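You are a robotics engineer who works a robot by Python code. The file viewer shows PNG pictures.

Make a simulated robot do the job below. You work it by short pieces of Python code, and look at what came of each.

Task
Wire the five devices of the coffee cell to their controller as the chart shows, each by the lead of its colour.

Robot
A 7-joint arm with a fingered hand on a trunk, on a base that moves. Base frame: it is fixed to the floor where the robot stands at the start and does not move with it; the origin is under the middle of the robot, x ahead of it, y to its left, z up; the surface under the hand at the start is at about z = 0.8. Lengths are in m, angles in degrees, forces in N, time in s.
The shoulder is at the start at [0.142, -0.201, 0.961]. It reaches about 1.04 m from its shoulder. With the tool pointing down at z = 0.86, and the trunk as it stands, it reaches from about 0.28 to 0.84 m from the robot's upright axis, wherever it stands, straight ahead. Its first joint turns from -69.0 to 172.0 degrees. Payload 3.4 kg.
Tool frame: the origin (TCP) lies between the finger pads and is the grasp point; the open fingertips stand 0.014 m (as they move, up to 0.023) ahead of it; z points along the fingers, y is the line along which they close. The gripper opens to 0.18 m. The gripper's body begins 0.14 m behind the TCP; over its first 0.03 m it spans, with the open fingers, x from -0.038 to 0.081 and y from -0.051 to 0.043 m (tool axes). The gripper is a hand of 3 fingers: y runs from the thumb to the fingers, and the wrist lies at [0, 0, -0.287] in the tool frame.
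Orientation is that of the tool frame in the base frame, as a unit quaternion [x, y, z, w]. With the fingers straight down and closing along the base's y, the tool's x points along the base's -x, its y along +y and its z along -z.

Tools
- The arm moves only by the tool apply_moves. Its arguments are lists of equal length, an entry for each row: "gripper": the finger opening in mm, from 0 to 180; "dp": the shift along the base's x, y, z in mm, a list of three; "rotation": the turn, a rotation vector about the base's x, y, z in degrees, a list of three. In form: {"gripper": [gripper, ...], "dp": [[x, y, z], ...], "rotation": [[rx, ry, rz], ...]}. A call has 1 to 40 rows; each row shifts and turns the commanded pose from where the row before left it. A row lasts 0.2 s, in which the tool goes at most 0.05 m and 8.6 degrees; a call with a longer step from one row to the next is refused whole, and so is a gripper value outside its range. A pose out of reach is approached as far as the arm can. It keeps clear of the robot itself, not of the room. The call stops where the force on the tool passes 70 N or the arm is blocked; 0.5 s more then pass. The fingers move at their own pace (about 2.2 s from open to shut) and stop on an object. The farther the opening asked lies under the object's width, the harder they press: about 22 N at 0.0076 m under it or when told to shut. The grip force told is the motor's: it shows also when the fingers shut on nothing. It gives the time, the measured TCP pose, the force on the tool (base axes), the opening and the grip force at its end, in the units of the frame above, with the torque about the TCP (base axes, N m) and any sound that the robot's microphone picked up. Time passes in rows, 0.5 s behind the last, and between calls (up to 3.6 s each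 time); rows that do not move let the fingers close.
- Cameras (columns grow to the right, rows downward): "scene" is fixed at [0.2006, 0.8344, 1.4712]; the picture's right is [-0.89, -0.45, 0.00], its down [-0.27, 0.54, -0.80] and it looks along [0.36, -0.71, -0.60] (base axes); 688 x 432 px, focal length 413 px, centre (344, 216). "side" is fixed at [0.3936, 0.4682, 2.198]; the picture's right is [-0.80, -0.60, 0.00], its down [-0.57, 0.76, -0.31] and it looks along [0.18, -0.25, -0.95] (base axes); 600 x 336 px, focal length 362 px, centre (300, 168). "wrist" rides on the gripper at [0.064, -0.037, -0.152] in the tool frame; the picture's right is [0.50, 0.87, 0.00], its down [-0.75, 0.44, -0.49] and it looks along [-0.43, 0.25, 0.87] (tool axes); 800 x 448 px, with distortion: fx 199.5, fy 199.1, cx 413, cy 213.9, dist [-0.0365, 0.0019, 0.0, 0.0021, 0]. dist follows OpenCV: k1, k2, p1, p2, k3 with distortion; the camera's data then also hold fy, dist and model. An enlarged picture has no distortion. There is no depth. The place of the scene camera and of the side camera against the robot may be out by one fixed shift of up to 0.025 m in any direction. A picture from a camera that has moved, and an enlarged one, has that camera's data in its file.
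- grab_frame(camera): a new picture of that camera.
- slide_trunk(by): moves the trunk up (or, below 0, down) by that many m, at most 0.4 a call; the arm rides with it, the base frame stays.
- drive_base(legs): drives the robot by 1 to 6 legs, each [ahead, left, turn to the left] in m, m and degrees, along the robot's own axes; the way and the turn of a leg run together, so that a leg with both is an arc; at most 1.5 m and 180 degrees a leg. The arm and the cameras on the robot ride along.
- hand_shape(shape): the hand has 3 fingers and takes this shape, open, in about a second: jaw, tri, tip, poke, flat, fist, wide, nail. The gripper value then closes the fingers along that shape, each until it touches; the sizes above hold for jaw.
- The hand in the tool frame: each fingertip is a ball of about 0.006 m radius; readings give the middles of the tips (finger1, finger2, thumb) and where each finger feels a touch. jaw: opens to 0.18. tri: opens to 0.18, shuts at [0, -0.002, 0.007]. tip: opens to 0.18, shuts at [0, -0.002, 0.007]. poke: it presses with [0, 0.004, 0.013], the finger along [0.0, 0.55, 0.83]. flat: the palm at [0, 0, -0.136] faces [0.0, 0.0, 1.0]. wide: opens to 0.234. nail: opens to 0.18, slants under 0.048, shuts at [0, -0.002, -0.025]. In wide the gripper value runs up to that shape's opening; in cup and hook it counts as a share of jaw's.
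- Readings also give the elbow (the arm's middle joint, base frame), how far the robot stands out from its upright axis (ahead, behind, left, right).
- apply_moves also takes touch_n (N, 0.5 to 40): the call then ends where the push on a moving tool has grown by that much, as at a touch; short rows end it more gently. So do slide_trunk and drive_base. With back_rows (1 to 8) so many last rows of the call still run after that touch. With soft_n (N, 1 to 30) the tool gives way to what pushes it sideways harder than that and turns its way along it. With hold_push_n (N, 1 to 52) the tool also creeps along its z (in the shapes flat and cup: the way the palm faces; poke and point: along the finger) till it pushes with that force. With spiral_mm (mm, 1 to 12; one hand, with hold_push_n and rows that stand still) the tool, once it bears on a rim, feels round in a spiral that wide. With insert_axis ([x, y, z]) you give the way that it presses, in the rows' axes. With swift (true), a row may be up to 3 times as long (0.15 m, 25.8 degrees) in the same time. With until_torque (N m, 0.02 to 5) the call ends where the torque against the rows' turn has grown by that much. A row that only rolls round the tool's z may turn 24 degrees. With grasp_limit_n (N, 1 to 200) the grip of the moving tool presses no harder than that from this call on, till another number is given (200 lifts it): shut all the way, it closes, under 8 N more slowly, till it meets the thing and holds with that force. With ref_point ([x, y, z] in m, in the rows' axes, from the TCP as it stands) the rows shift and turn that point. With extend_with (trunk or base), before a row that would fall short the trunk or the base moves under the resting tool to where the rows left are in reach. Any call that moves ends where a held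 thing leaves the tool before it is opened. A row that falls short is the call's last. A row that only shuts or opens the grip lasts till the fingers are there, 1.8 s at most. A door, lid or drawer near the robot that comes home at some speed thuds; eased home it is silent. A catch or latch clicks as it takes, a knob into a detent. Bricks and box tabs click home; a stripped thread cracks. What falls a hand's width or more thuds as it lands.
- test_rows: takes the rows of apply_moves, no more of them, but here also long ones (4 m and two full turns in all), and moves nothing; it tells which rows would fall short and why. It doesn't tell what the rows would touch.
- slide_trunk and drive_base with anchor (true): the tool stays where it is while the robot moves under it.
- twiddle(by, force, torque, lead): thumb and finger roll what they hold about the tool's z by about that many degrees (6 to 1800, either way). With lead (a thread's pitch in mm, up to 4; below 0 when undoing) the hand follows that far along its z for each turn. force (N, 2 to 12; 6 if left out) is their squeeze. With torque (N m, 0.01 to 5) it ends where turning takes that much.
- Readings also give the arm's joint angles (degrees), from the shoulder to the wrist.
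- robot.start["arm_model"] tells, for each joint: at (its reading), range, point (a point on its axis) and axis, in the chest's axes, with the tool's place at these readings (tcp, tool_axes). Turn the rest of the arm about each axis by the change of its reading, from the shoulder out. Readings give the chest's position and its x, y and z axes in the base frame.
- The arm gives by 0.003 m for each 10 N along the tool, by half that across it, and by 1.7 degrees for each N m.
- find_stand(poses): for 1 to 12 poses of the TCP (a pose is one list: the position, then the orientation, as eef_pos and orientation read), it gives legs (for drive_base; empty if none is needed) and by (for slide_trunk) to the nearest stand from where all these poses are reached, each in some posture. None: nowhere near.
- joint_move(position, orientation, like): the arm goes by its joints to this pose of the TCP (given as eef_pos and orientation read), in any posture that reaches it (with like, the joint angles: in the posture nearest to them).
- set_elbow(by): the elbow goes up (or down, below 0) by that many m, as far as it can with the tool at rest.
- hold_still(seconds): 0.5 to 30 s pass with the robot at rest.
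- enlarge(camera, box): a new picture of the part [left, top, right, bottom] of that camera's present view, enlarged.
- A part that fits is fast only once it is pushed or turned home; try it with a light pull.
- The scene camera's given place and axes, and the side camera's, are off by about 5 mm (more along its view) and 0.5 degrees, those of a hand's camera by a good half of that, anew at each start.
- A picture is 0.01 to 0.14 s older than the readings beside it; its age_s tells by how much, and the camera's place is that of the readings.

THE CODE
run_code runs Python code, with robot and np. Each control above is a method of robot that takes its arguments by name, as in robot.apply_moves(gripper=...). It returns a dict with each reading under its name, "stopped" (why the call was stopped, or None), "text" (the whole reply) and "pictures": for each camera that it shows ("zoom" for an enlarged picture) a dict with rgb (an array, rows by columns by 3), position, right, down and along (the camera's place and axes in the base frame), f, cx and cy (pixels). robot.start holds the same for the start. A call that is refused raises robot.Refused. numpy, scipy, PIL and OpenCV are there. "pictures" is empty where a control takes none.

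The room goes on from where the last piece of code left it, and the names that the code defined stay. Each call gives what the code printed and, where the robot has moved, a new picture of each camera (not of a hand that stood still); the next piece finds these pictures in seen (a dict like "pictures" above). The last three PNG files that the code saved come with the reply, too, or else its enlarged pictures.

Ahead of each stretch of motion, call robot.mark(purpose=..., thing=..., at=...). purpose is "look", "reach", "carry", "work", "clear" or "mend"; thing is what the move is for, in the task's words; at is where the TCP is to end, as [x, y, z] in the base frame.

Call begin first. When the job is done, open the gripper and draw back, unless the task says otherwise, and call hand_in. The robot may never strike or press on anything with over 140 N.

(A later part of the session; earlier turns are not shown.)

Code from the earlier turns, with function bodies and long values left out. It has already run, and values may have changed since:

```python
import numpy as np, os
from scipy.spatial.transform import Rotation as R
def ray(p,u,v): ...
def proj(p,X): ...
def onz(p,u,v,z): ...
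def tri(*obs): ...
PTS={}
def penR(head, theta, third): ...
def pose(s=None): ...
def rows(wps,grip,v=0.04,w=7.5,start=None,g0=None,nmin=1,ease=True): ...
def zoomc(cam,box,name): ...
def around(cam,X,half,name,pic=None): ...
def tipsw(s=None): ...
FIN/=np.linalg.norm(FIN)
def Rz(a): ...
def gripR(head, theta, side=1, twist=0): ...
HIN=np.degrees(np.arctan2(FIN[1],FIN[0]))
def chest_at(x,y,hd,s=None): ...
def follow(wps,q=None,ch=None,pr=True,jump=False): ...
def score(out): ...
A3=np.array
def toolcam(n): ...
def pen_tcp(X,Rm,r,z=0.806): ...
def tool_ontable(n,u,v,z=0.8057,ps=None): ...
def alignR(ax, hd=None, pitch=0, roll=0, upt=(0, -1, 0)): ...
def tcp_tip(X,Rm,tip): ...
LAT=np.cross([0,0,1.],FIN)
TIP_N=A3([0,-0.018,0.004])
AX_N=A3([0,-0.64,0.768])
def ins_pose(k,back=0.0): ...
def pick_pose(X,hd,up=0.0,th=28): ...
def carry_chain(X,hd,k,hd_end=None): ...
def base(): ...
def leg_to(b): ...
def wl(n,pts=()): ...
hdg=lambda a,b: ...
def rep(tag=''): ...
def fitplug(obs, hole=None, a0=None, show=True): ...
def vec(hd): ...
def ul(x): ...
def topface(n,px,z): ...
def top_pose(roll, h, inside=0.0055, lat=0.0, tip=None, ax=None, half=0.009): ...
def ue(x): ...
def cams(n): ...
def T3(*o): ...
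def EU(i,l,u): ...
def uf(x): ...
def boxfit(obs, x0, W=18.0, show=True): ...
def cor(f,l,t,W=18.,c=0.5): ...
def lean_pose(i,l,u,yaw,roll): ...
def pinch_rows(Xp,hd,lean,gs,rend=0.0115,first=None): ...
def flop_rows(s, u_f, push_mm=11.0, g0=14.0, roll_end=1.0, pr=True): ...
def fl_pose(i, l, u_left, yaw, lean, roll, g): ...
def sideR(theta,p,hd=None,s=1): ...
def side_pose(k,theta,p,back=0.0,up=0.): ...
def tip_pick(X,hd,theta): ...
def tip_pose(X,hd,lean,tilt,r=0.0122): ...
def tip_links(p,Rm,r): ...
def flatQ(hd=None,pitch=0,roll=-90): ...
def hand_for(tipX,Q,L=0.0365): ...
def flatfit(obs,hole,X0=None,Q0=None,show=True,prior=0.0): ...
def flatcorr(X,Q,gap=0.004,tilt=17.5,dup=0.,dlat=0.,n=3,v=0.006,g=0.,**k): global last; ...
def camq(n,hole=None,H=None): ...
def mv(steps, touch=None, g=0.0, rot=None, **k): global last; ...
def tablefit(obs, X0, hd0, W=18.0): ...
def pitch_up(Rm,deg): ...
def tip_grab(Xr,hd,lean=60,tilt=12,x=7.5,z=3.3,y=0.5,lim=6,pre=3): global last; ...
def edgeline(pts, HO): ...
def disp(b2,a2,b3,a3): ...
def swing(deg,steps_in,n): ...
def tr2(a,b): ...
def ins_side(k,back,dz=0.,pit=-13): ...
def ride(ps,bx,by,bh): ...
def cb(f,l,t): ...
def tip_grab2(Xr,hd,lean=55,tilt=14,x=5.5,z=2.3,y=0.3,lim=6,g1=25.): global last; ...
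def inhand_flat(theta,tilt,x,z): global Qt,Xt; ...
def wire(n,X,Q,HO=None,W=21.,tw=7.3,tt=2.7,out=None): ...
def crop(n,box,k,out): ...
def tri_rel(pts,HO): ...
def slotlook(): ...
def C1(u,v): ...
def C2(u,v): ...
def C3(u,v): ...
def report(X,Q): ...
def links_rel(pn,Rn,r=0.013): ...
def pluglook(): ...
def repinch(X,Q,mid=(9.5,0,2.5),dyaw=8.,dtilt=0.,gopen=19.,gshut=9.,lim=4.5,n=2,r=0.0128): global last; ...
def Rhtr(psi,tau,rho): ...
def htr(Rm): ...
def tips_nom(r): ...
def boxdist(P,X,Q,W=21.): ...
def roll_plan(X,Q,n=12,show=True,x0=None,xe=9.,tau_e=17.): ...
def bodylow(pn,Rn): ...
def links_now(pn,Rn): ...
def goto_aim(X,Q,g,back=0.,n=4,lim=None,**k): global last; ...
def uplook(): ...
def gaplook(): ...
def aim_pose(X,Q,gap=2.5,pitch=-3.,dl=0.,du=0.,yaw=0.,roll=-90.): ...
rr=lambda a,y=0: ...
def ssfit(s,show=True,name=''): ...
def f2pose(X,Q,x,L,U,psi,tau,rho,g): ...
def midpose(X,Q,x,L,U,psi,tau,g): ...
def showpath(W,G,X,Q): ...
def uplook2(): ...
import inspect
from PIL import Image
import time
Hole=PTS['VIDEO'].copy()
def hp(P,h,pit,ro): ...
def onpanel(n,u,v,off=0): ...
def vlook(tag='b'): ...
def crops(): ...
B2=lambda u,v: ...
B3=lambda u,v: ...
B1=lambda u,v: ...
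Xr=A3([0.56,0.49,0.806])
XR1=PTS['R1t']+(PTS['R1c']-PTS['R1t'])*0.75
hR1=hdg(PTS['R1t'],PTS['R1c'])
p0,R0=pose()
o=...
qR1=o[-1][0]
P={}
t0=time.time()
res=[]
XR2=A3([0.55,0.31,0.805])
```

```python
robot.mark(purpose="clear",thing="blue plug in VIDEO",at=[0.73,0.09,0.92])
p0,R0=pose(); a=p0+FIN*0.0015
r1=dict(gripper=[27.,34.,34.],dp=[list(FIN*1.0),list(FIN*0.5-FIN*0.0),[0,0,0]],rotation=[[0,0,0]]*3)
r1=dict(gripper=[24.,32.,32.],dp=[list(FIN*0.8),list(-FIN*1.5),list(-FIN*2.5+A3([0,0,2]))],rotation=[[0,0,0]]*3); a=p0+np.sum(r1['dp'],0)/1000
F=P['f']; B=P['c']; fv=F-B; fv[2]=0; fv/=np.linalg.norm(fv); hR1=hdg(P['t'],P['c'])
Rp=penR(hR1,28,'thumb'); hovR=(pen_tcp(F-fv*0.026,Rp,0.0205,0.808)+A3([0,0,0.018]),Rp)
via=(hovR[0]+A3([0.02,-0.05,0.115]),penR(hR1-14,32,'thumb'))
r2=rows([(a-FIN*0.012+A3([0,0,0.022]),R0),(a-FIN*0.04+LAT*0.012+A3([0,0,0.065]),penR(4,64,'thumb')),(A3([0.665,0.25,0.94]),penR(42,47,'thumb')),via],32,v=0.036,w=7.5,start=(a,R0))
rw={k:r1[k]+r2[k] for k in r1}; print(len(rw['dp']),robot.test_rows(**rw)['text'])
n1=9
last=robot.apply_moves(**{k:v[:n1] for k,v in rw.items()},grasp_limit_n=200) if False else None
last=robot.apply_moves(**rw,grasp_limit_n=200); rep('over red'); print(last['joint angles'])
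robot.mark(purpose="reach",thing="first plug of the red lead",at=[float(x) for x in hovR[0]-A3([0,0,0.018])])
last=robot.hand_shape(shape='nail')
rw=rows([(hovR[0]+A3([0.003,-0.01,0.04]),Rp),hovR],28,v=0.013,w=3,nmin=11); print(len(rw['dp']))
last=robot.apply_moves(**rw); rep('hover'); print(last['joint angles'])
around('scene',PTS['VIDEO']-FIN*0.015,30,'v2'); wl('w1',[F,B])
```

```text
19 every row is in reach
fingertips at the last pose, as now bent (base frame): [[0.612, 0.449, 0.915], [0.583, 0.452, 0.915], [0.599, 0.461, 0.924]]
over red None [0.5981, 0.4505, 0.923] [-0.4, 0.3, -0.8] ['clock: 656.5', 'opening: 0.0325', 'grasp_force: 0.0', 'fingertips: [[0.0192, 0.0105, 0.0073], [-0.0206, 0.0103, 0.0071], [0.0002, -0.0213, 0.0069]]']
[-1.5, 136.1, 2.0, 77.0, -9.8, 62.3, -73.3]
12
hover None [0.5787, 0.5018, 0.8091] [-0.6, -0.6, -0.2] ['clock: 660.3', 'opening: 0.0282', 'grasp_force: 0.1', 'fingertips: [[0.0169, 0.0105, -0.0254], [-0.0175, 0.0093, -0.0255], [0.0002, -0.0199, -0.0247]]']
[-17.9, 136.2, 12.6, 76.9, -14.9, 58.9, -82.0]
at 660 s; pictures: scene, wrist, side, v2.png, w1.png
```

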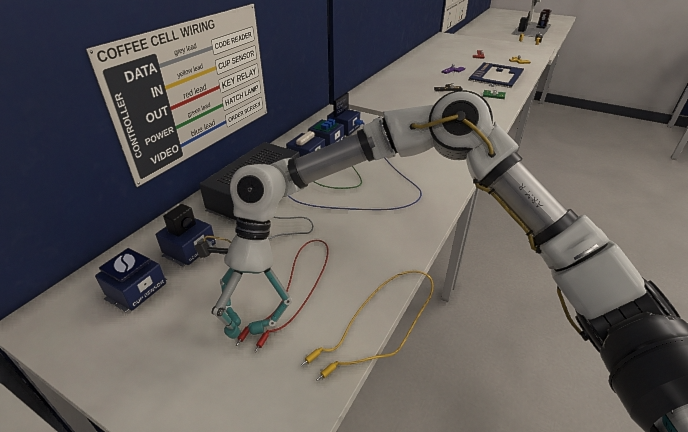

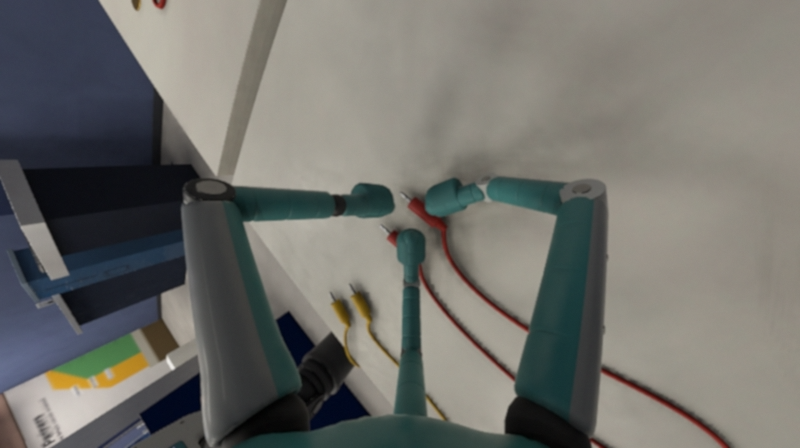

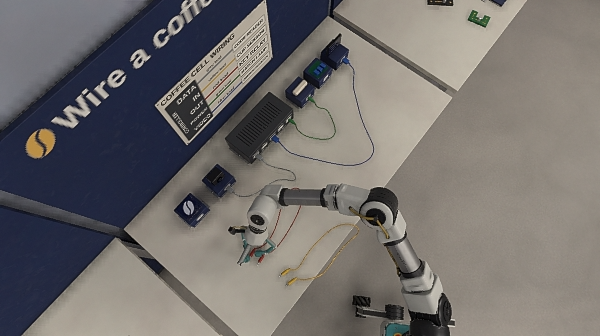

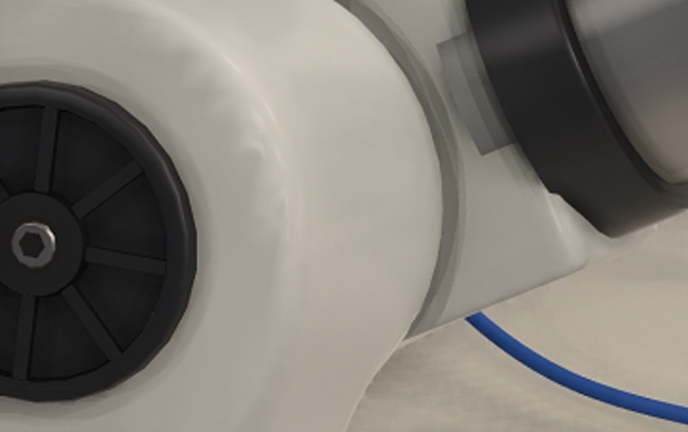

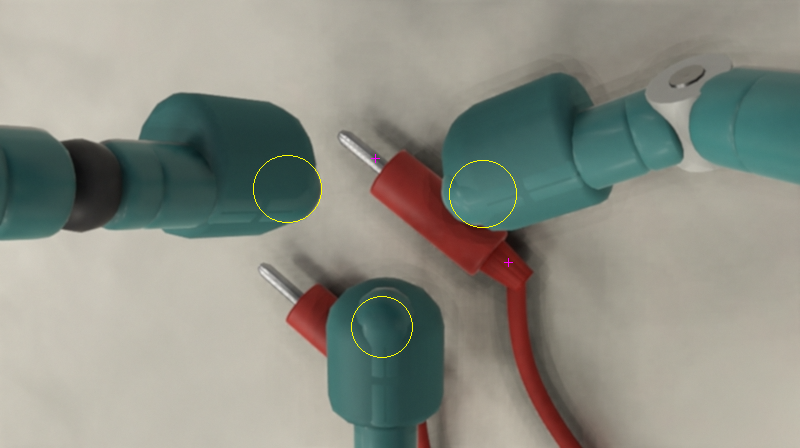

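```python
F=tool_ontable('w1',385,170,0.8050); B=tool_ontable('w1',523,280,0.8055); Tt=tool_ontable('w1',341,133,0.8047); print(F.round(4),B.round(4),Tt.round(4),hdg(Tt,B),np.linalg.norm(F-B))
around('scene',A3([0.56,0.48,0.82]),36,'r2'); around('side',A3([0.56,0.48,0.82]),30,'r3')
zoomc('wrist',[330,170,610,327],'r1')
for n in ('r2','r3'): print([proj(cams(n),t).round() for t in tipsw()])
```

```text
[0.5779 0.5038 0.805 ] [0.5828 0.4665 0.8055] [0.5765 0.5167 0.8047] 97.11543204026185 0.03756218554452114
[array([176., 134.]), array([324., 184.]), array([166., 220.])]
[array([215., 113.]), array([291., 160.]), array([210., 197.])]
at 660 s; pictures: r2.png, r3.png, r1.png
```

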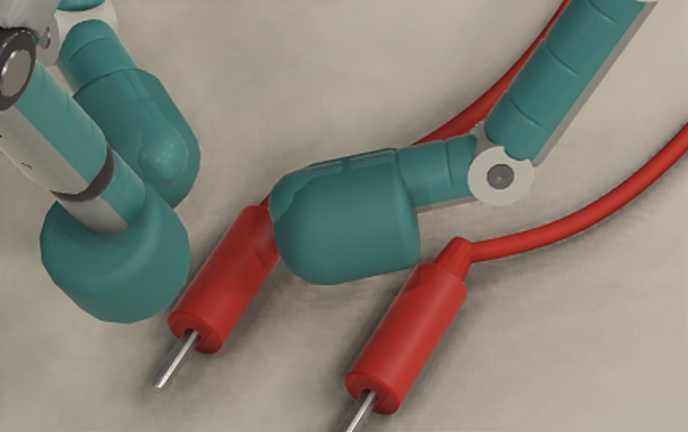

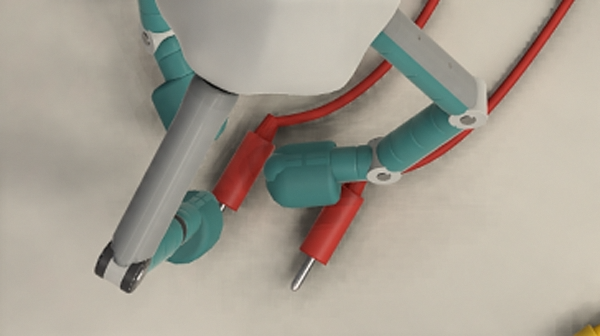

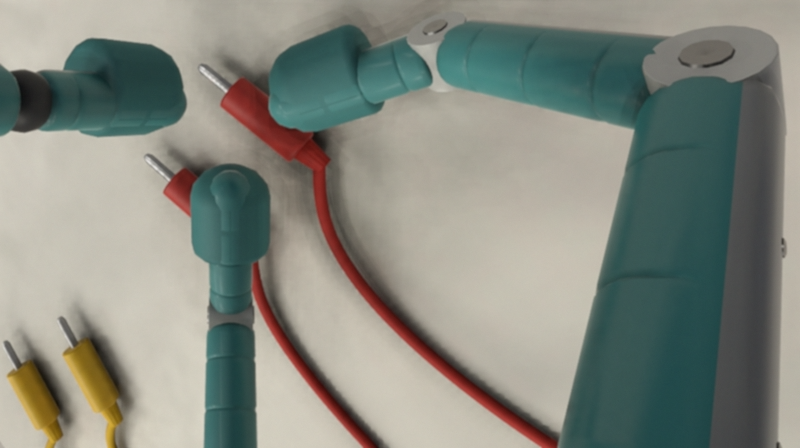

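```python
fv,lv=vec(97.3)
def rel(X): d=X-P['t']; return (A3([-d@fv,d@lv,X[2]-0.8])*1000).round(1)
J,e=tri((cams('r2'),500,177),(cams('r3'),384,177)); print('joint cap s,left,z',rel(J),e)
Kc,e=tri((cams('r2'),318,222),(cams('r3'),292,178)); print('pad dome centre',rel(Kc),e)
Ke,e=tri((cams('r2'),410,215),(cams('r3'),338,172)); print('pad end centre',rel(Ke),e)
print('R2 tip, cone',rel(PTS['R2t']),rel(PTS['R2c']))
print('tips (reading)',[rel(t) for t in tipsw()])
print('F,B (wrist)',rel(F),rel(B))
```

```text
joint cap s,left,z [51.5 51.1 30.1] [0.3, 0.3]
pad dome centre [34.  20.  23.5] [0.8, 0.8]
pad end centre [44.6 33.5 18.7] [0.5, 0.5]
R2 tip, cone [-0.1 39.8  4.9] [50.3 39.8  5.1]
tips (reading) [array([ 40.6, -16.8,  26.6]), array([39.7, 17.6, 27.3]), array([13.4,  0.1, 40.2])]
F,B (wrist) [17.4  0.7  5. ] [55.   0.6  5.5]
at 660 s; pictures: none, as the robot has not moved
```

```python
def touchdown3(F,B,dh=0.,dl=0.,g=28,back=0.023,lean=28,r=0.0205,ztd=0.7900,n=3):
    global last,Rp
    f=F-B; f[2]=0; f/=np.linalg.norm(f); hd=np.degrees(np.arctan2(f[1],f[0])); Rp=penR(hd+dh,lean,'thumb'); l=np.cross([0,0,1],f)
    tgt=pen_tcp(F-f*(back+0.003)+l*dl,Rp,r,0.808); p,Rm=pose(); d=(tgt-p)*1000; rv=R.from_matrix(Rp@Rm.T).as_rotvec(degrees=True)
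    h=max((p[2]-ztd)*1000-1.5,0.3)
    print('heading',round(hd,1),'corr',d.round(1),rv.round(1))
    dp=[[d[0]/2,d[1]/2,-h*0.25]]*2+[[0,0,-h*0.3],[0,0,-h*0.2]]+[[0,0,-1.]]*5; ro=[list(rv/2)]*2+[[0,0,0]]*7
    last=robot.apply_moves(gripper=[float(g)]*len(dp),dp=dp,rotation=ro,touch_n=2.5); rep('down')
touchdown3(F,B,dh=9,dl=-0.0022)
print([rel(t) for t in tipsw()])
wl('w1'); around('scene',A3([0.56,0.48,0.81]),36,'r2'); around('side',A3([0.56,0.48,0.81]),30,'r3')
```

```text
heading 97.5 corr [ -1.1  -3.7 -18.2] [0.1 0.  8.9]
down stopped in row 9: the force on the tool changed by as much as was asked; the commanded pose now lies on the row's line, as far along as the tool got [0.5786, 0.4993, 0.791] [0.3, -1.1, 1.9] ['clock: 662.6', 'opening: 0.0286', 'grasp_force: 0.3', 'fingertips: [[0.0177, 0.0101, -0.0251], [-0.0183, 0.0099, -0.0249], [0.0002, -0.0199, -0.0247]]', 'touch: [[0.0233, 0.017, -0.0198], [-0.0232, 0.0174, -0.02], -]']
[array([ 39.6, -20. ,   8.4]), array([45. , 15.6,  8.4]), array([16. ,  1.4, 22.1])]
at 663 s; pictures: scene, wrist, side, w1.png, r2.png, r3.png
```

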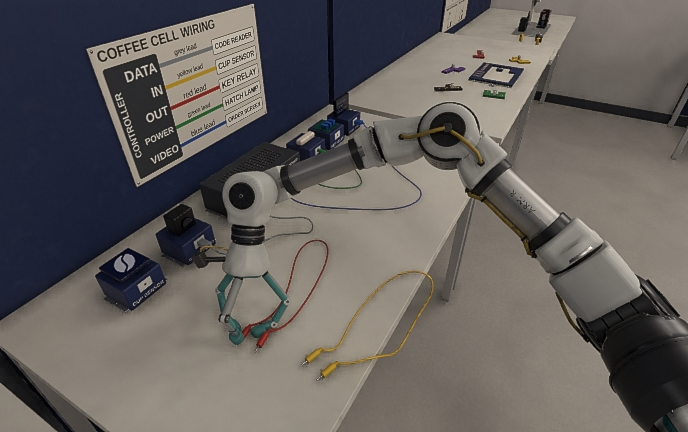

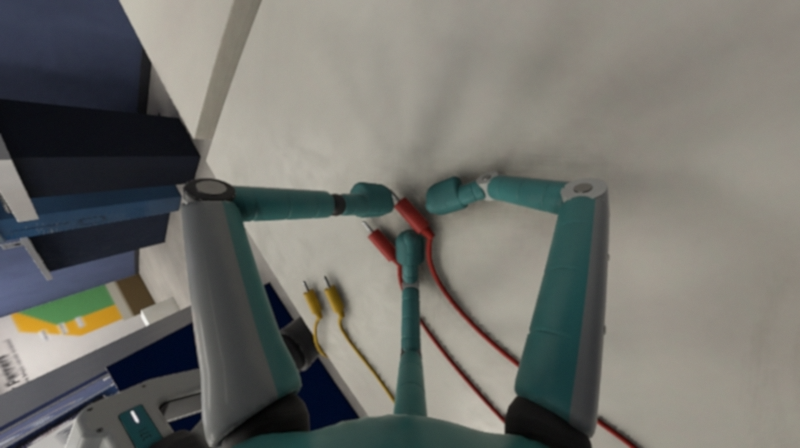

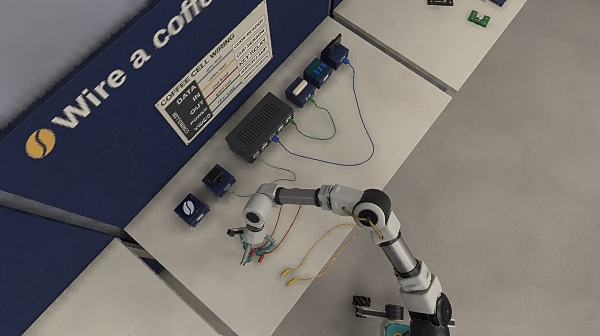

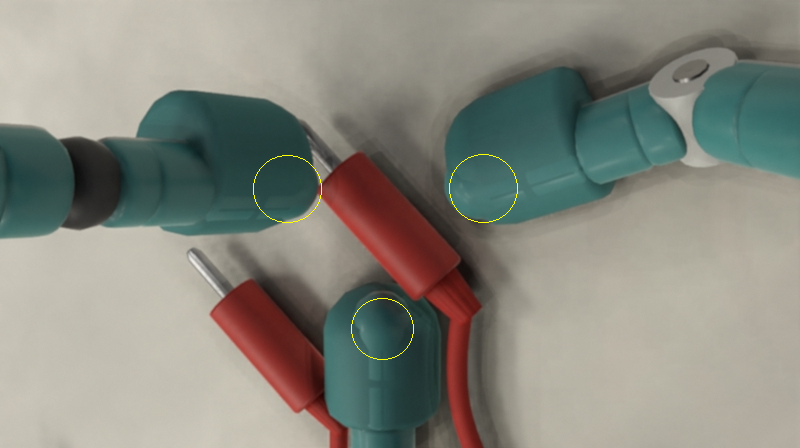

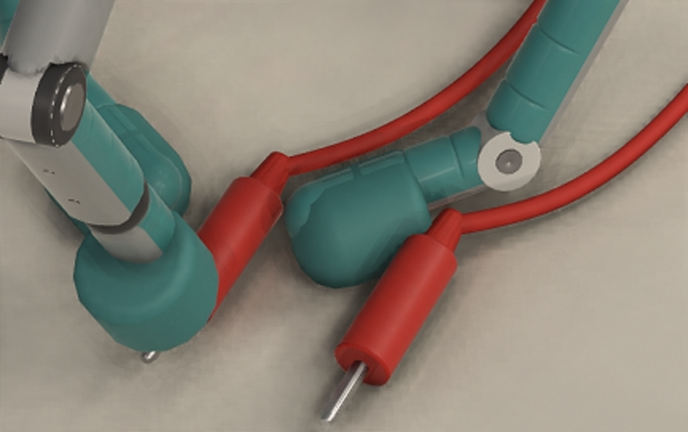

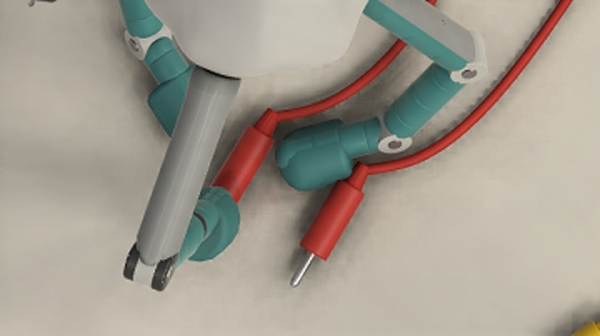

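```python
gs=(23,18,13,0,0,0); dz=[-.8,-.7,-.5,0,0,0]; rz=[-2.,-3.,-3.,0,0,0]
last=robot.apply_moves(gripper=[float(g) for g in gs],dp=[[0,0,z] for z in dz],rotation=[[0,0,r_] for r_ in rz],grasp_limit_n=8); rep('closed')
wl('w0')
Hole=PTS['RELAY'].copy()
robot.mark(purpose="carry",thing="first plug of the red lead to KEY RELAY",at=[float(x) for x in ins_pose('RELAY',0.015)[0]])
lift=(1,2,3,4,5,5,4)
last=robot.apply_moves(gripper=[0.]*len(lift),dp=[[0,0,z] for z in lift],rotation=[[0,0,0]]*len(lift)); rep('lifted')
wl('w1')
if last['stopped'] is None:
    last=robot.apply_moves(gripper=[0.]*4,dp=[[0,0,3]]*4,rotation=[[0,0,0]]*4,grasp_limit_n=14); rep('swung')
    last=robot.apply_moves(gripper=[0.]*2,dp=[[0,0,3]]*2,rotation=[[0,0,0]]*2,grasp_limit_n=6.5); rep('eased')
wl('w2')
```

```text
closed None [0.5778, 0.4978, 0.7888] [0.9, 0.9, 2.0] ['clock: 664.3', 'opening: 0.0145', 'grasp_force: 8.1', 'fingertips: [[0.0111, 0.0046, -0.0262], [-0.0113, 0.0048, -0.0273], [0.0001, -0.0087, -0.0288]]', 'touch: [[0.0068, 0.0063, -0.0214], [-0.0065, 0.0056, -0.0219], [0.0006, -0.0086, -0.0222]]']
lifted None [0.578, 0.4973, 0.8119] [-0.1, -0.3, -0.1] ['clock: 666.4', 'opening: 0.0137', 'grasp_force: 8.0', 'fingertips: [[0.0112, 0.0046, -0.0263], [-0.0094, 0.0041, -0.0275], [-0.0001, -0.0089, -0.0281]]', 'touch: [[0.0057, 0.0061, -0.0199], [-0.0063, 0.0054, -0.0228], [0.0017, -0.0076, -0.0222]]']
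swung None [0.5785, 0.499, 0.8238] [-0.7, 0.4, -0.1] ['clock: 667.8', 'opening: 0.0112', 'grasp_force: 13.9', 'fingertips: [[0.0095, 0.0053, -0.0263], [-0.0099, 0.0008, -0.0288], [-0.0002, -0.0061, -0.0298]]', 'touch: [[0.0061, 0.0062, -0.021], [-0.0051, 0.0008, -0.0229], [0.0011, -0.0037, -0.0239]]']
eased stopped in row 2: the held thing left the tool; the commanded pose is now the measured one [0.5787, 0.4988, 0.8302] [0.2, -0.1, 0.0] ['clock: 669.0', 'opening: 0.0095', 'grasp_force: 6.6', 'fingertips: [[0.0102, 0.0, -0.0269], [-0.0096, 0.0066, -0.0258], [-0.0005, -0.007, -0.0273]]', 'touch: [[0.004, 0.0012, -0.0212], [-0.006, 0.0062, -0.0212], -]']
at 669 s; pictures: scene, wrist, side, w0.png, w1.png, w2.png
```

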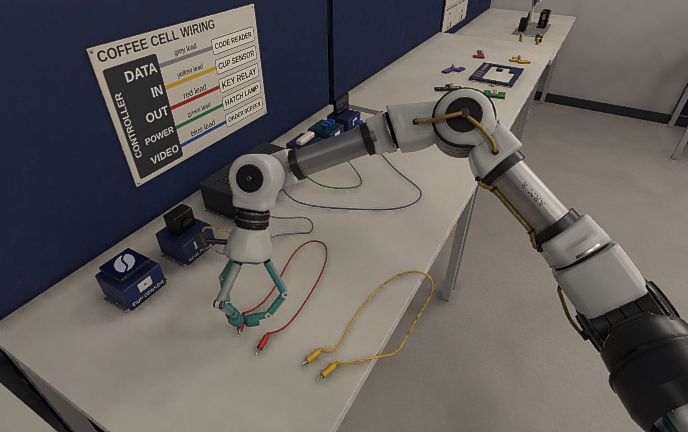

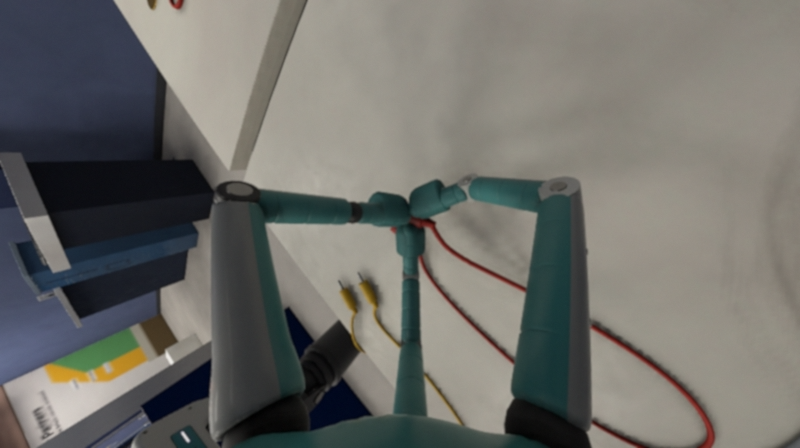

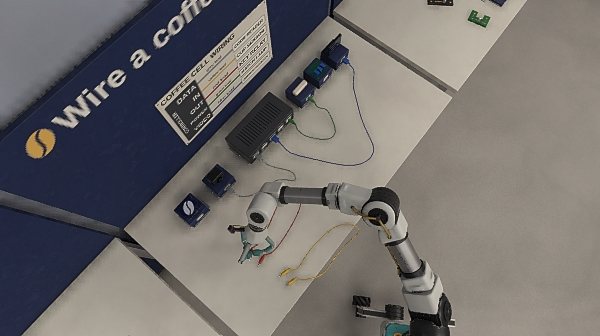

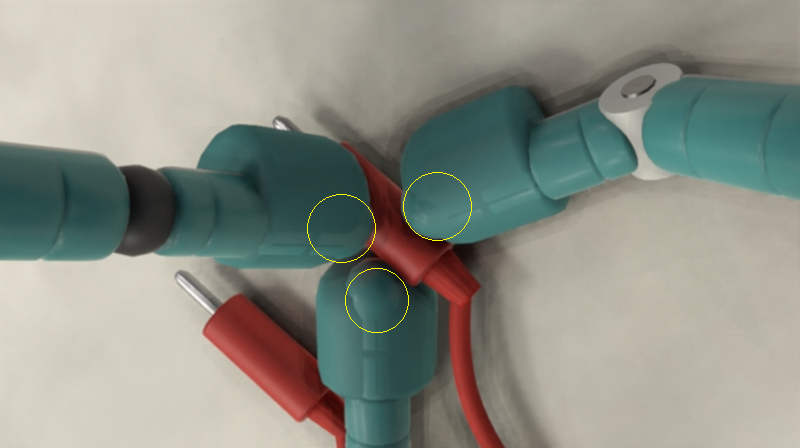

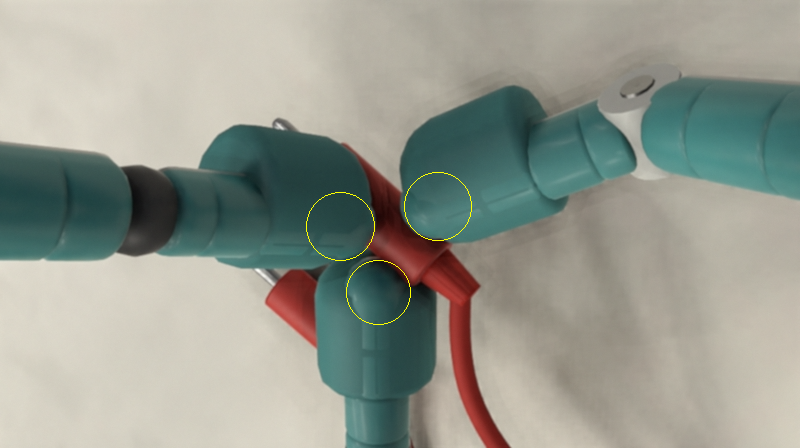

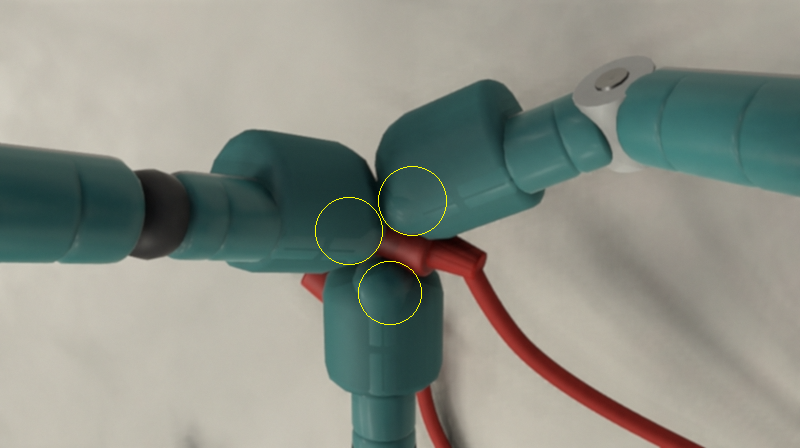

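```python
Xh=pose()[0]+A3([0,-0.005,0.005]); around('scene',Xh,24,'w2s'); around('side',Xh,22,'w3s'); wl('w1'); print(last['clock'])
```

```text
669.0
at 669 s; pictures: w2s.png, w3s.png, w1.png
```

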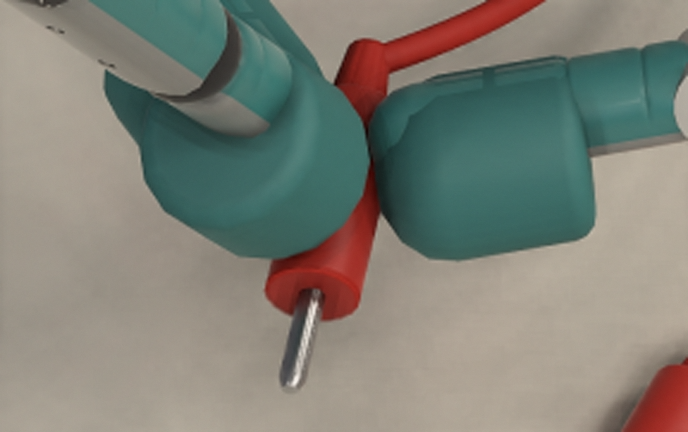

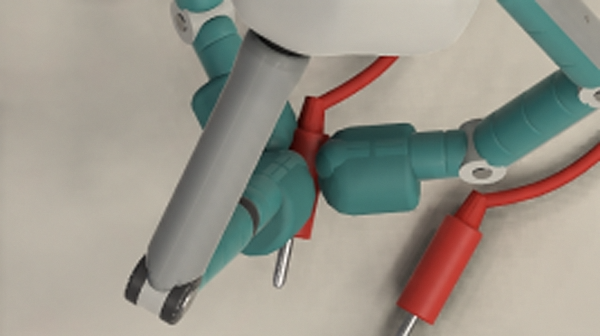

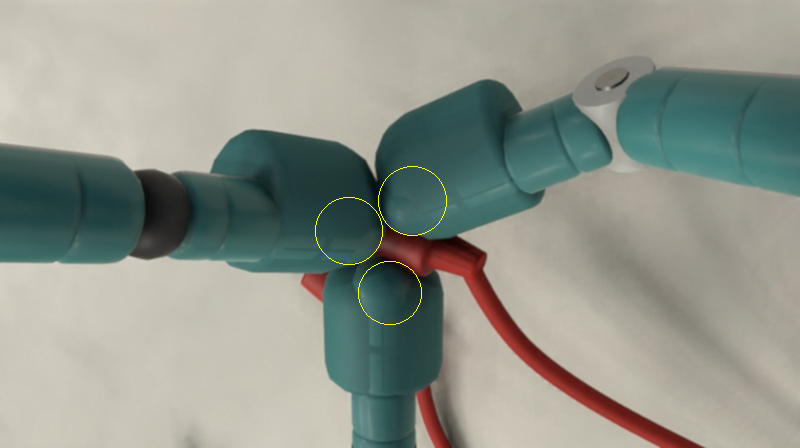

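```python
Ta,e=tri((cams('w2s'),291,386),(cams('w3s'),279,285)); Ca,e2=tri((cams('w2s'),367,47),(cams('w3s'),316,99)); print(Ta,e,Ca,e2,np.linalg.norm(Ta-Ca))
a=(Ta-Ca)/np.linalg.norm(Ta-Ca); p,Rm=pose(); print('heading',hdg(Ta,Ca),'pitch',np.degrees(np.arcsin(a[2])),'tool axis',(Rm.T@a).round(3),'theta',np.degrees(np.arcsin((Rm.T@a)[2])))
# cone end in the hand camera fixes the offset
o,d=ray(cams('w1'),479,262); off=(Ca-o)-d*((Ca-o)@d); print('off',(off*1000).round(1))
for t in tipsw():
    v=t+off-Ta; s=-v@a; w=v+a*s; print('s',round(s*1000,1),'radial',round(np.linalg.norm(w)*1000,1),(Rm.T@w*1000).round(1))
print((Rm.T@(Ta-off-p)*1000).round(1))
```

```text
[0.5645 0.5213 0.8414] [0.2, 0.2] [0.587  0.4768 0.846 ] [0.2, 0.2] 0.05007231836078495
heading 116.78347873294524 pitch -5.21972938884982 tool axis [-0.312 -0.791  0.526] theta 31.71299033342163
off [-0.8  4.6  0.5]
s 38.3 radial 13.5 [ 8.8 -7.8 -6.6]
s 36.7 radial 12.2 [-10.5  -0.   -6.3]
s 29.6 radial 14.0 [  0.8  -8.  -11.5]
[-10.6 -22.4  -0.2]
at 669 s; pictures: none, as the robot has not moved
```

```python
Xh=pose()[0]+A3([0,0.02,0.05]); around('scene',Xh,60,'k2'); around('side',Xh,48,'k3'); zoomc('wrist',[190,130,450,276],'k1')
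```

```text
at 669 s; pictures: k2.png, k3.png, k1.png
```

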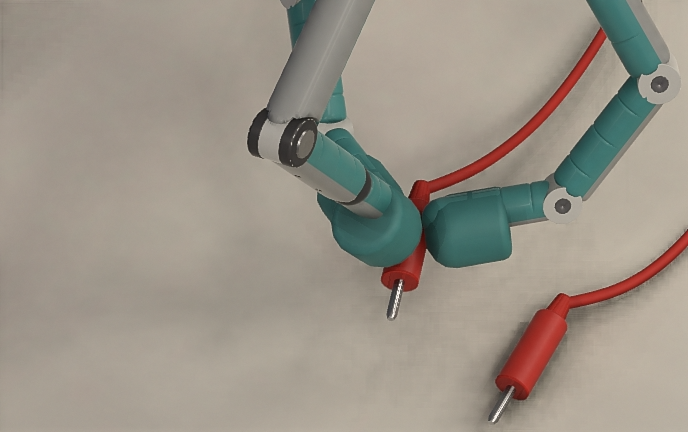

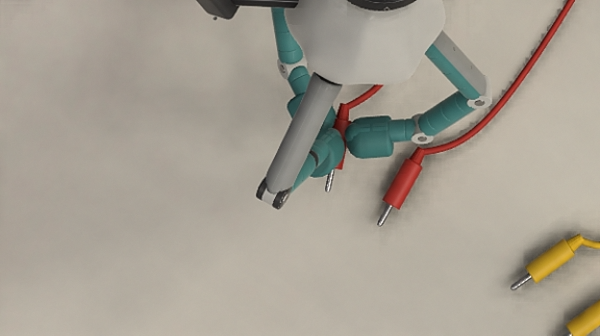

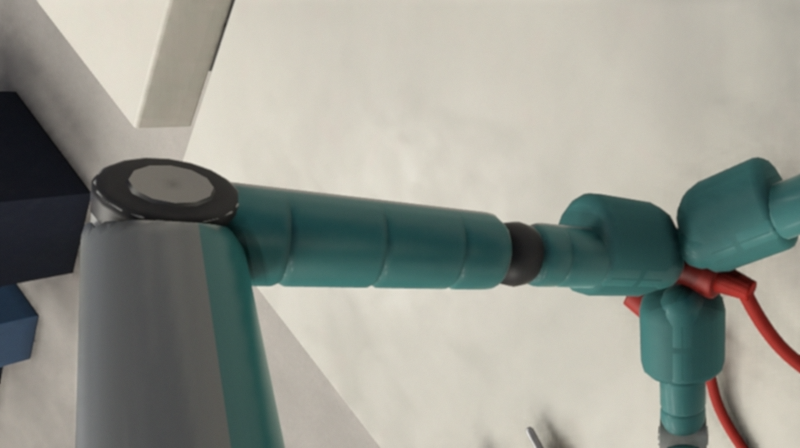

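```python
p,Rm=pose()
def tl(X): return (Rm.T@(X-off-p)*1000).round(1)
Kn,e=tri((cams('k2'),281,140),(cams('k3'),272,193)); print('thumb knuckle',tl(Kn),e)
def onplane_x(n,u,v,x=0):
    o,d=ray(toolcam(n),u,v); return (o+d*(x/1000-o[0])/d[0])*1000
print('thumb joint (wrist)',onplane_x('k1',520,255).round(1),'knuckle',onplane_x('k1',165,215).round(1),'pad rear',onplane_x('k1',590,250).round(1),'pad nose',onplane_x('k1',680,250).round(1))
J2,e=tri((cams('k2'),563,207),(cams('k3'),421,139)); K2,e2=tri((cams('k2'),659,85),(cams('k3'),479,102)); print('f2 joint cap',tl(J2),'knuckle cap',tl(K2),np.hypot(*tl(J2)[:2]),np.hypot(*tl(K2)[:2]))
for th in (28,32,38,43,50):
    t=np.radians(th); out=[]
    for nm,(y,z) in (('padrear',(-28,-24)),('joint',(-42,-26)),('knuckle',(-72,-62))):
        dy,dz=y-4.5,z+22; fw=-dy*np.cos(t)+dz*np.sin(t); upv=-dy*np.sin(t)-dz*np.cos(t)
        out.append((nm,round(fw),round(39+upv)))
    print(th,out)
```

```text
thumb knuckle [  1.2 -79.5 -78.1] [0.1, 0.1]
thumb joint (wrist) [  0.  -37.8 -49.9] knuckle [  0.  -83.  -78.5] pad rear [  0.  -24.5 -35.8] pad nose [  0.   -1.2 -14.7]
f2 joint cap [-45.   19.5 -31.1] knuckle cap [-67.5  33.1 -75.3] 49.04334817281544 75.17885340971888
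28 [('padrear', 28, 56), ('joint', 39, 64), ('knuckle', 49, 110)]
32 [('padrear', 27, 58), ('joint', 37, 67), ('knuckle', 44, 113)]
38 [('padrear', 24, 61), ('joint', 34, 71), ('knuckle', 36, 118)]
43 [('padrear', 22, 63), ('joint', 31, 74), ('knuckle', 29, 120)]
50 [('padrear', 19, 65), ('joint', 27, 77), ('knuckle', 19, 123)]
at 669 s; pictures: none, as the robot has not moved
```

```python
def shifted(n):
    c=dict(cams(n)); c['position']=A3(c['position'])-off; return c
def tl2(X): return (Rm.T@(X-p)*1000).round(1)
for nm,a_,b_ in (('joint',(355,188),(520,255)),('pad rear',(372,212),(590,248)),('pad centre',(380,232),(630,245))):
    X_,e=tri((shifted('k2'),*a_),(cams('k1'),*b_)); print(nm,tl2(X_),e)
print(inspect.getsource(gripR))
for k in ('AX_N','TIP_N'): print(globals()[k])
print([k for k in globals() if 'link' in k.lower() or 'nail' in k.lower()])
```

```text
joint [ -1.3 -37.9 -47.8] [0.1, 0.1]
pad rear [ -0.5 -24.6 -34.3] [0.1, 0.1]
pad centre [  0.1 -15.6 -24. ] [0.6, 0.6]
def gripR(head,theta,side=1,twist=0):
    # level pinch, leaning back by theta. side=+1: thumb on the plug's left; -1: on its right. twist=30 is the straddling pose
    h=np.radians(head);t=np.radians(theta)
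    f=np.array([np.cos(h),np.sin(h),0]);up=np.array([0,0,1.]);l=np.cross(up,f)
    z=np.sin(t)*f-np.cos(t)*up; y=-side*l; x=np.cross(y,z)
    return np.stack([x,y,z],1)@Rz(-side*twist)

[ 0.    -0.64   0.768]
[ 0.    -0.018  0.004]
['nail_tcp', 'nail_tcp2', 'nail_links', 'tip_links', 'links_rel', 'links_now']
at 669 s; pictures: none, as the robot has not moved
```

```python
p,Rm=pose(); a_t=Rm.T@a; tip_t=Rm.T@(Ta-off-p); up_t=np.cross(A3([0.894,-0.447,0]),a_t)
def rpose(X,hd,pit=0,ro=0): Ri=alignR(a_t,hd,pit,ro,up_t); return (A3(X)-Ri@tip_t,Ri)
stand=(-0.13,0.27,18.)
W1=[(p+A3([0.003,-0.01,0.035]),Rm),rpose([0.575,0.47,0.915],104,-3),rpose([0.565,0.40,0.925],86,-3)]
o=follow(W1); rw1=rows(W1,0.,v=0.024,w=6); print(len(rw1['dp']),robot.test_rows(**rw1)['text'])
b0=base(); Rr=Rz(stand[2]-b0[2]); after=(A3([stand[0],stand[1],0])+Rr@(W1[-1][0]-A3([b0[0],b0[1],0])),Rr@W1[-1][1]); print(after[0])
W2=[rpose([0.655,-0.07,0.92],42,-2),rpose([0.70,-0.23,0.885],12,0),rpose(Hole-FIN*0.03+A3([0,0,0.008]),HIN+1),rpose(Hole-FIN*0.012,HIN)]
o=follow(W2,o[-1][0],chest_at(*stand)); print(leg_to(stand))
```

```text
[-17. 135.  17.  71. -19.  68. -80.] err 0.0 margin 12 elbow [0.3  0.16 1.16] wrist [0.6  0.36 1.12]
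[-18. 133.  20.  61. -19.  82. -64.] err 0.0 margin 13 elbow [0.3  0.15 1.15] wrist [0.63 0.32 1.15]
[ -1. 121.  15.  75. -32.  75. -44.] err 0.0 margin 20 elbow [0.25 0.06 1.14] wrist [0.57 0.24 1.16]
10 every row is in reach
fingertips at the last pose, as now bent (base frame): [[0.573, 0.361, 0.934], [0.553, 0.366, 0.935], [0.567, 0.37, 0.94]]
[0.6374 0.092  0.9129]
[ 29. 108.  -5.  73. -52.  76. -21.] err 0.0 margin 31 elbow [ 0.19 -0.22  1.08] wrist [ 0.54 -0.19  1.16]
[ 37. 105. -16.  62. -60.  67.  -5.] err 0.0 margin 41 elbow [ 0.18 -0.23  1.06] wrist [ 0.53 -0.28  1.12]
[  8. 107.   1.  53. -56.  58.   3.] err 0.0 margin 40 elbow [ 0.23 -0.21  1.07] wrist [ 0.58 -0.28  1.08]
[ -2. 109.   5.  50. -51.  56.   2.] err 0.0 margin 38 elbow [ 0.25 -0.2   1.07] wrist [ 0.6  -0.27  1.07]
[0.03561937899086138, -0.14930336034978625, -12.100000000000001]
at 669 s; pictures: scene, wrist, side
```

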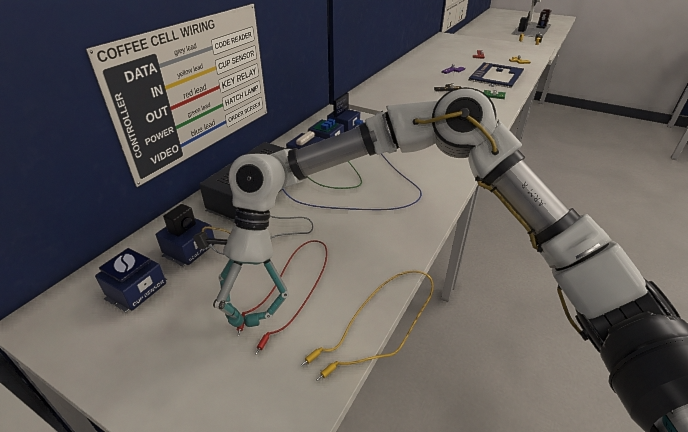

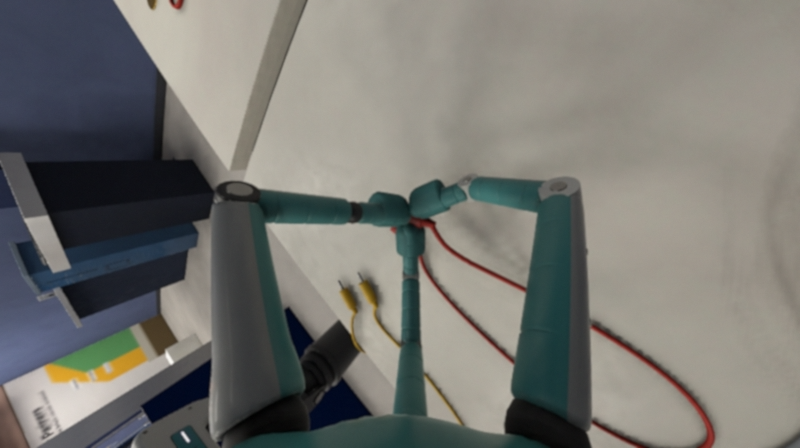

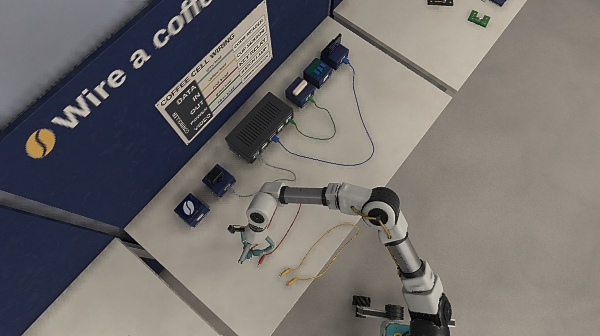

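```python
def held(): return any('touch:' in l for l in last['text'].split('\n')) and last['opening']>0.006
last=robot.apply_moves(**rw1,grasp_limit_n=6.5); rep('up')
if last['stopped'] is None and held():
    last=robot.drive_base(legs=[leg_to(stand)]); rep('drove'); print(last['robot x, y, heading'])
    p_=robot.grab_frame(camera='scene')['pictures']['scene']; Image.fromarray(p_['rgb']).save('mid.png')
    if last['stopped'] is None and held():
        W2=[rpose([0.65,-0.07,0.915],45,-2),rpose([0.69,-0.22,0.885],16,0),rpose(Hole-FIN*0.04+A3([0,0,0.008]),HIN+2),rpose(Hole-FIN*0.016,HIN)]
        rw2=rows(W2,0.,v=0.026,w=6); t=robot.test_rows(**rw2); print(len(rw2['dp']),t['text'])
        if 'every row' in t['text']:
            last=robot.apply_moves(**rw2); rep('at relay'); print(last['joint angles'])
wl('h1'); around('scene',Hole-FIN*0.03,22,'h2'); around('side',Hole-FIN*0.03,20,'h3')
```

```text
up None [0.5646, 0.3783, 0.9127] [-1.0, -0.1, 0.4] ['clock: 671.9', 'opening: 0.0097', 'grasp_force: 7.1', 'fingertips: [[0.0102, 0.0, -0.0269], [-0.0105, 0.0045, -0.0252], [-0.0005, -0.007, -0.0273]]', 'touch: [[0.0029, 0.0018, -0.0219], [-0.0063, 0.0053, -0.0216], -]']
drove None [0.6367, 0.0883, 0.9126] [0.3, 0.0, 0.2] ['clock: 673.9', 'opening: 0.0097', 'grasp_force: 7.1', 'fingertips: [[0.0102, 0.0, -0.0269], [-0.0105, 0.0045, -0.0252], [-0.0005, -0.007, -0.0273]]', 'touch: [[0.0037, 0.001, -0.021], [-0.0056, 0.0062, -0.0213], -]']
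[-0.1338, 0.2718, 17.8]
19 every row is in reach
fingertips at the last pose, as now bent (base frame): [[0.73, -0.277, 0.846], [0.734, -0.257, 0.848], [0.738, -0.271, 0.853]]
at relay stopped in row 18: the held thing left the tool; the commanded pose is now the measured one [0.6894, -0.2484, 0.856] [-0.5, -0.3, -0.4] ['clock: 677.7', 'opening: 0.0105', 'grasp_force: 6.5', 'fingertips: [[0.0094, 0.0006, -0.0268], [-0.0105, 0.0045, -0.0252], [-0.0003, -0.0079, -0.0285]]', 'touch: [[0.0044, 0.0006, -0.0209], [-0.0058, 0.0062, -0.0211], -]']
[25.1, 120.0, -32.2, 66.6, -28.9, 51.6, -14.5]
at 680 s; pictures: scene, wrist, side, h1.png, h2.png, h3.png
```

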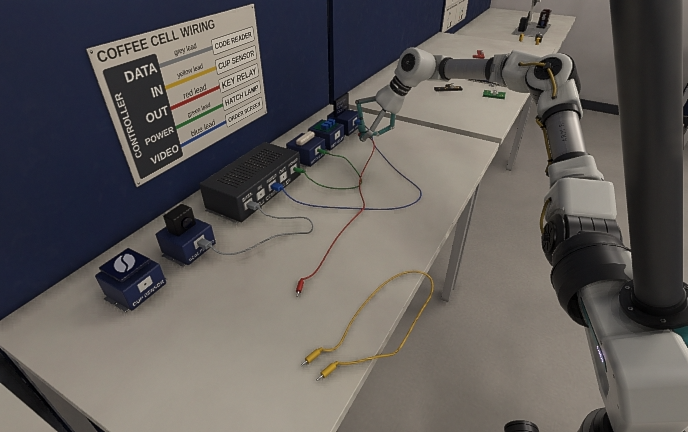

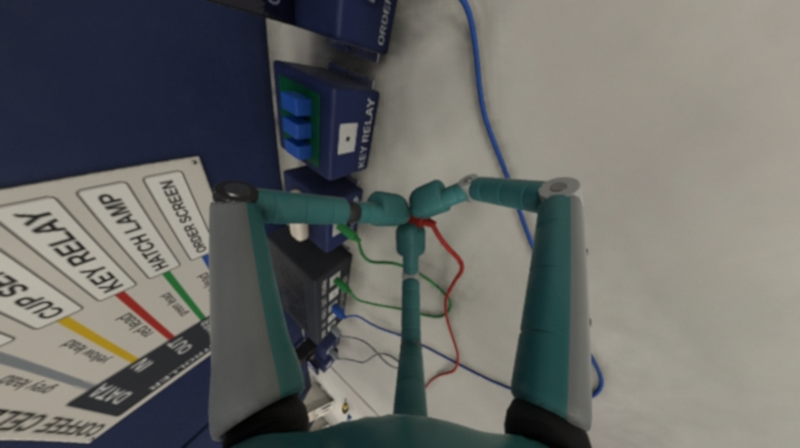

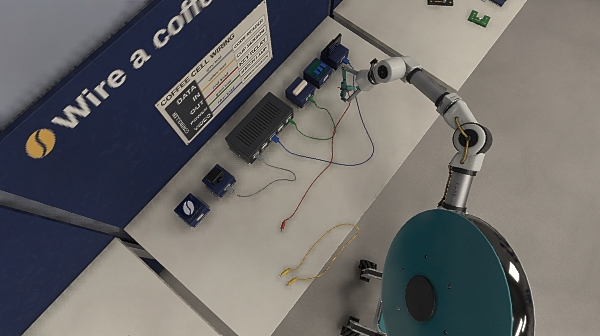

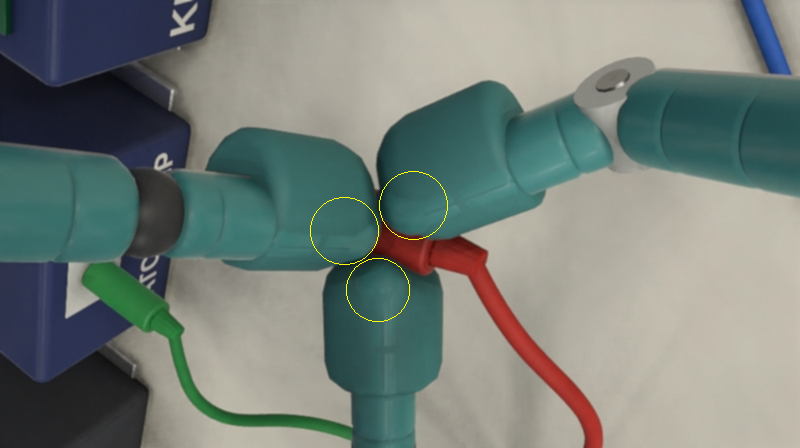

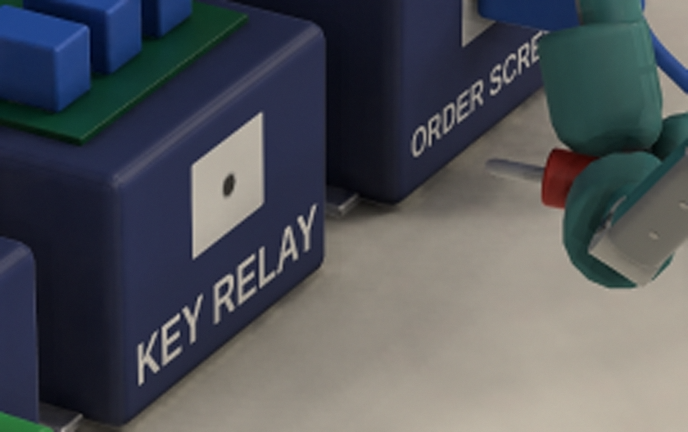

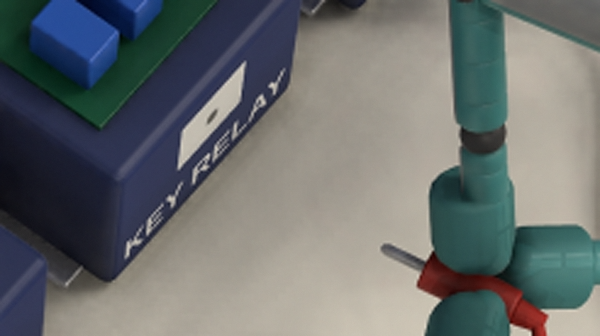

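```python
HO={'h2':(228,185),'h3':(211,116)}
T,a,tip_t,a_t=fitplug([('h2',487,165,0),('h2',551,176,14),('h3',383,248,0),('h3',427,272,14),('h3',546,323,50.5)],HO,a0=pose()[1]@a_t)
print(proj(cams('h1'),T-a*0.0505))
p,Rm=pose(); tp=last['touch'] if 'touch' in last else None; print(tp)
fin=rpose(Hole-FIN*0.005,HIN); print(fin[1].round(2),(fin[0]-p).round(3))
def thumb_rel(pn,Rn):
    for nm,v in (('padc',(0,-15.6,-24)),('padrear',(0,-24.6,-34.3)),('joint',(0,-38,-48)),('knuckle',(0,-80,-78)),('f1joint',(42,24,-33)),('f2joint',(-42,26,-33))):
        X_=pn+Rn@A3(v)/1000; print(' ',nm,(A3([(X_-Hole)@FIN,(X_-Hole)@LAT,X_[2]-0.8])*1000).round())
thumb_rel(*fin)
```

```text
tool tip [-11.  -24.4  -1.8] axis [-0.376 -0.797  0.472] theta 28.2 rms 0.31
in,left,up [-75.1  20.7  32.3] yaw 13.8 pitch 3.5
[481.1919 245.0349]
[[0.0044, 0.0006, -0.0209], [-0.0058, 0.0062, -0.0211], None]
[[-0.41 -0.78  0.47]
 [-0.89  0.46 -0.01]
 [-0.21 -0.42 -0.88]] [ 0.068 -0.018 -0.031]
  padc [-27.  -6.  53.]
  padrear [-24. -10.  66.]
  joint [-20. -16.  83.]
  knuckle [ -1. -35. 128.]
  f1joint [-78. -27.  35.]
  f2joint [-48.  49.  52.]
at 680 s; pictures: none, as the robot has not moved
```

```python
up_t=np.cross(A3([0.877,-0.48,0.0]),a_t)
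W=[rpose(Hole-FIN*0.03+LAT*0.003+A3([0,0,0.007]),HIN+3,1),rpose(Hole-FIN*0.0045,HIN)]
rw=rows(W,0.,v=0.014,w=4); last=robot.apply_moves(**rw); rep('at relay')
wl('h1'); around('scene',Hole-FIN*0.018,16,'h2'); around('side',Hole-FIN*0.018,15,'h3')
```

```text
at relay None [0.7573, -0.2672, 0.8233] [-0.4, -0.1, 0.0] ['clock: 684.5', 'opening: 0.0105', 'grasp_force: 6.2', 'fingertips: [[0.0094, 0.0006, -0.0268], [-0.0105, 0.0045, -0.0252], [-0.0003, -0.0079, -0.0285]]', 'touch: [[0.0041, 0.0004, -0.0212], [-0.0059, 0.0063, -0.0211], -]']
at 687 s; pictures: scene, wrist, side, h1.png, h2.png, h3.png
```

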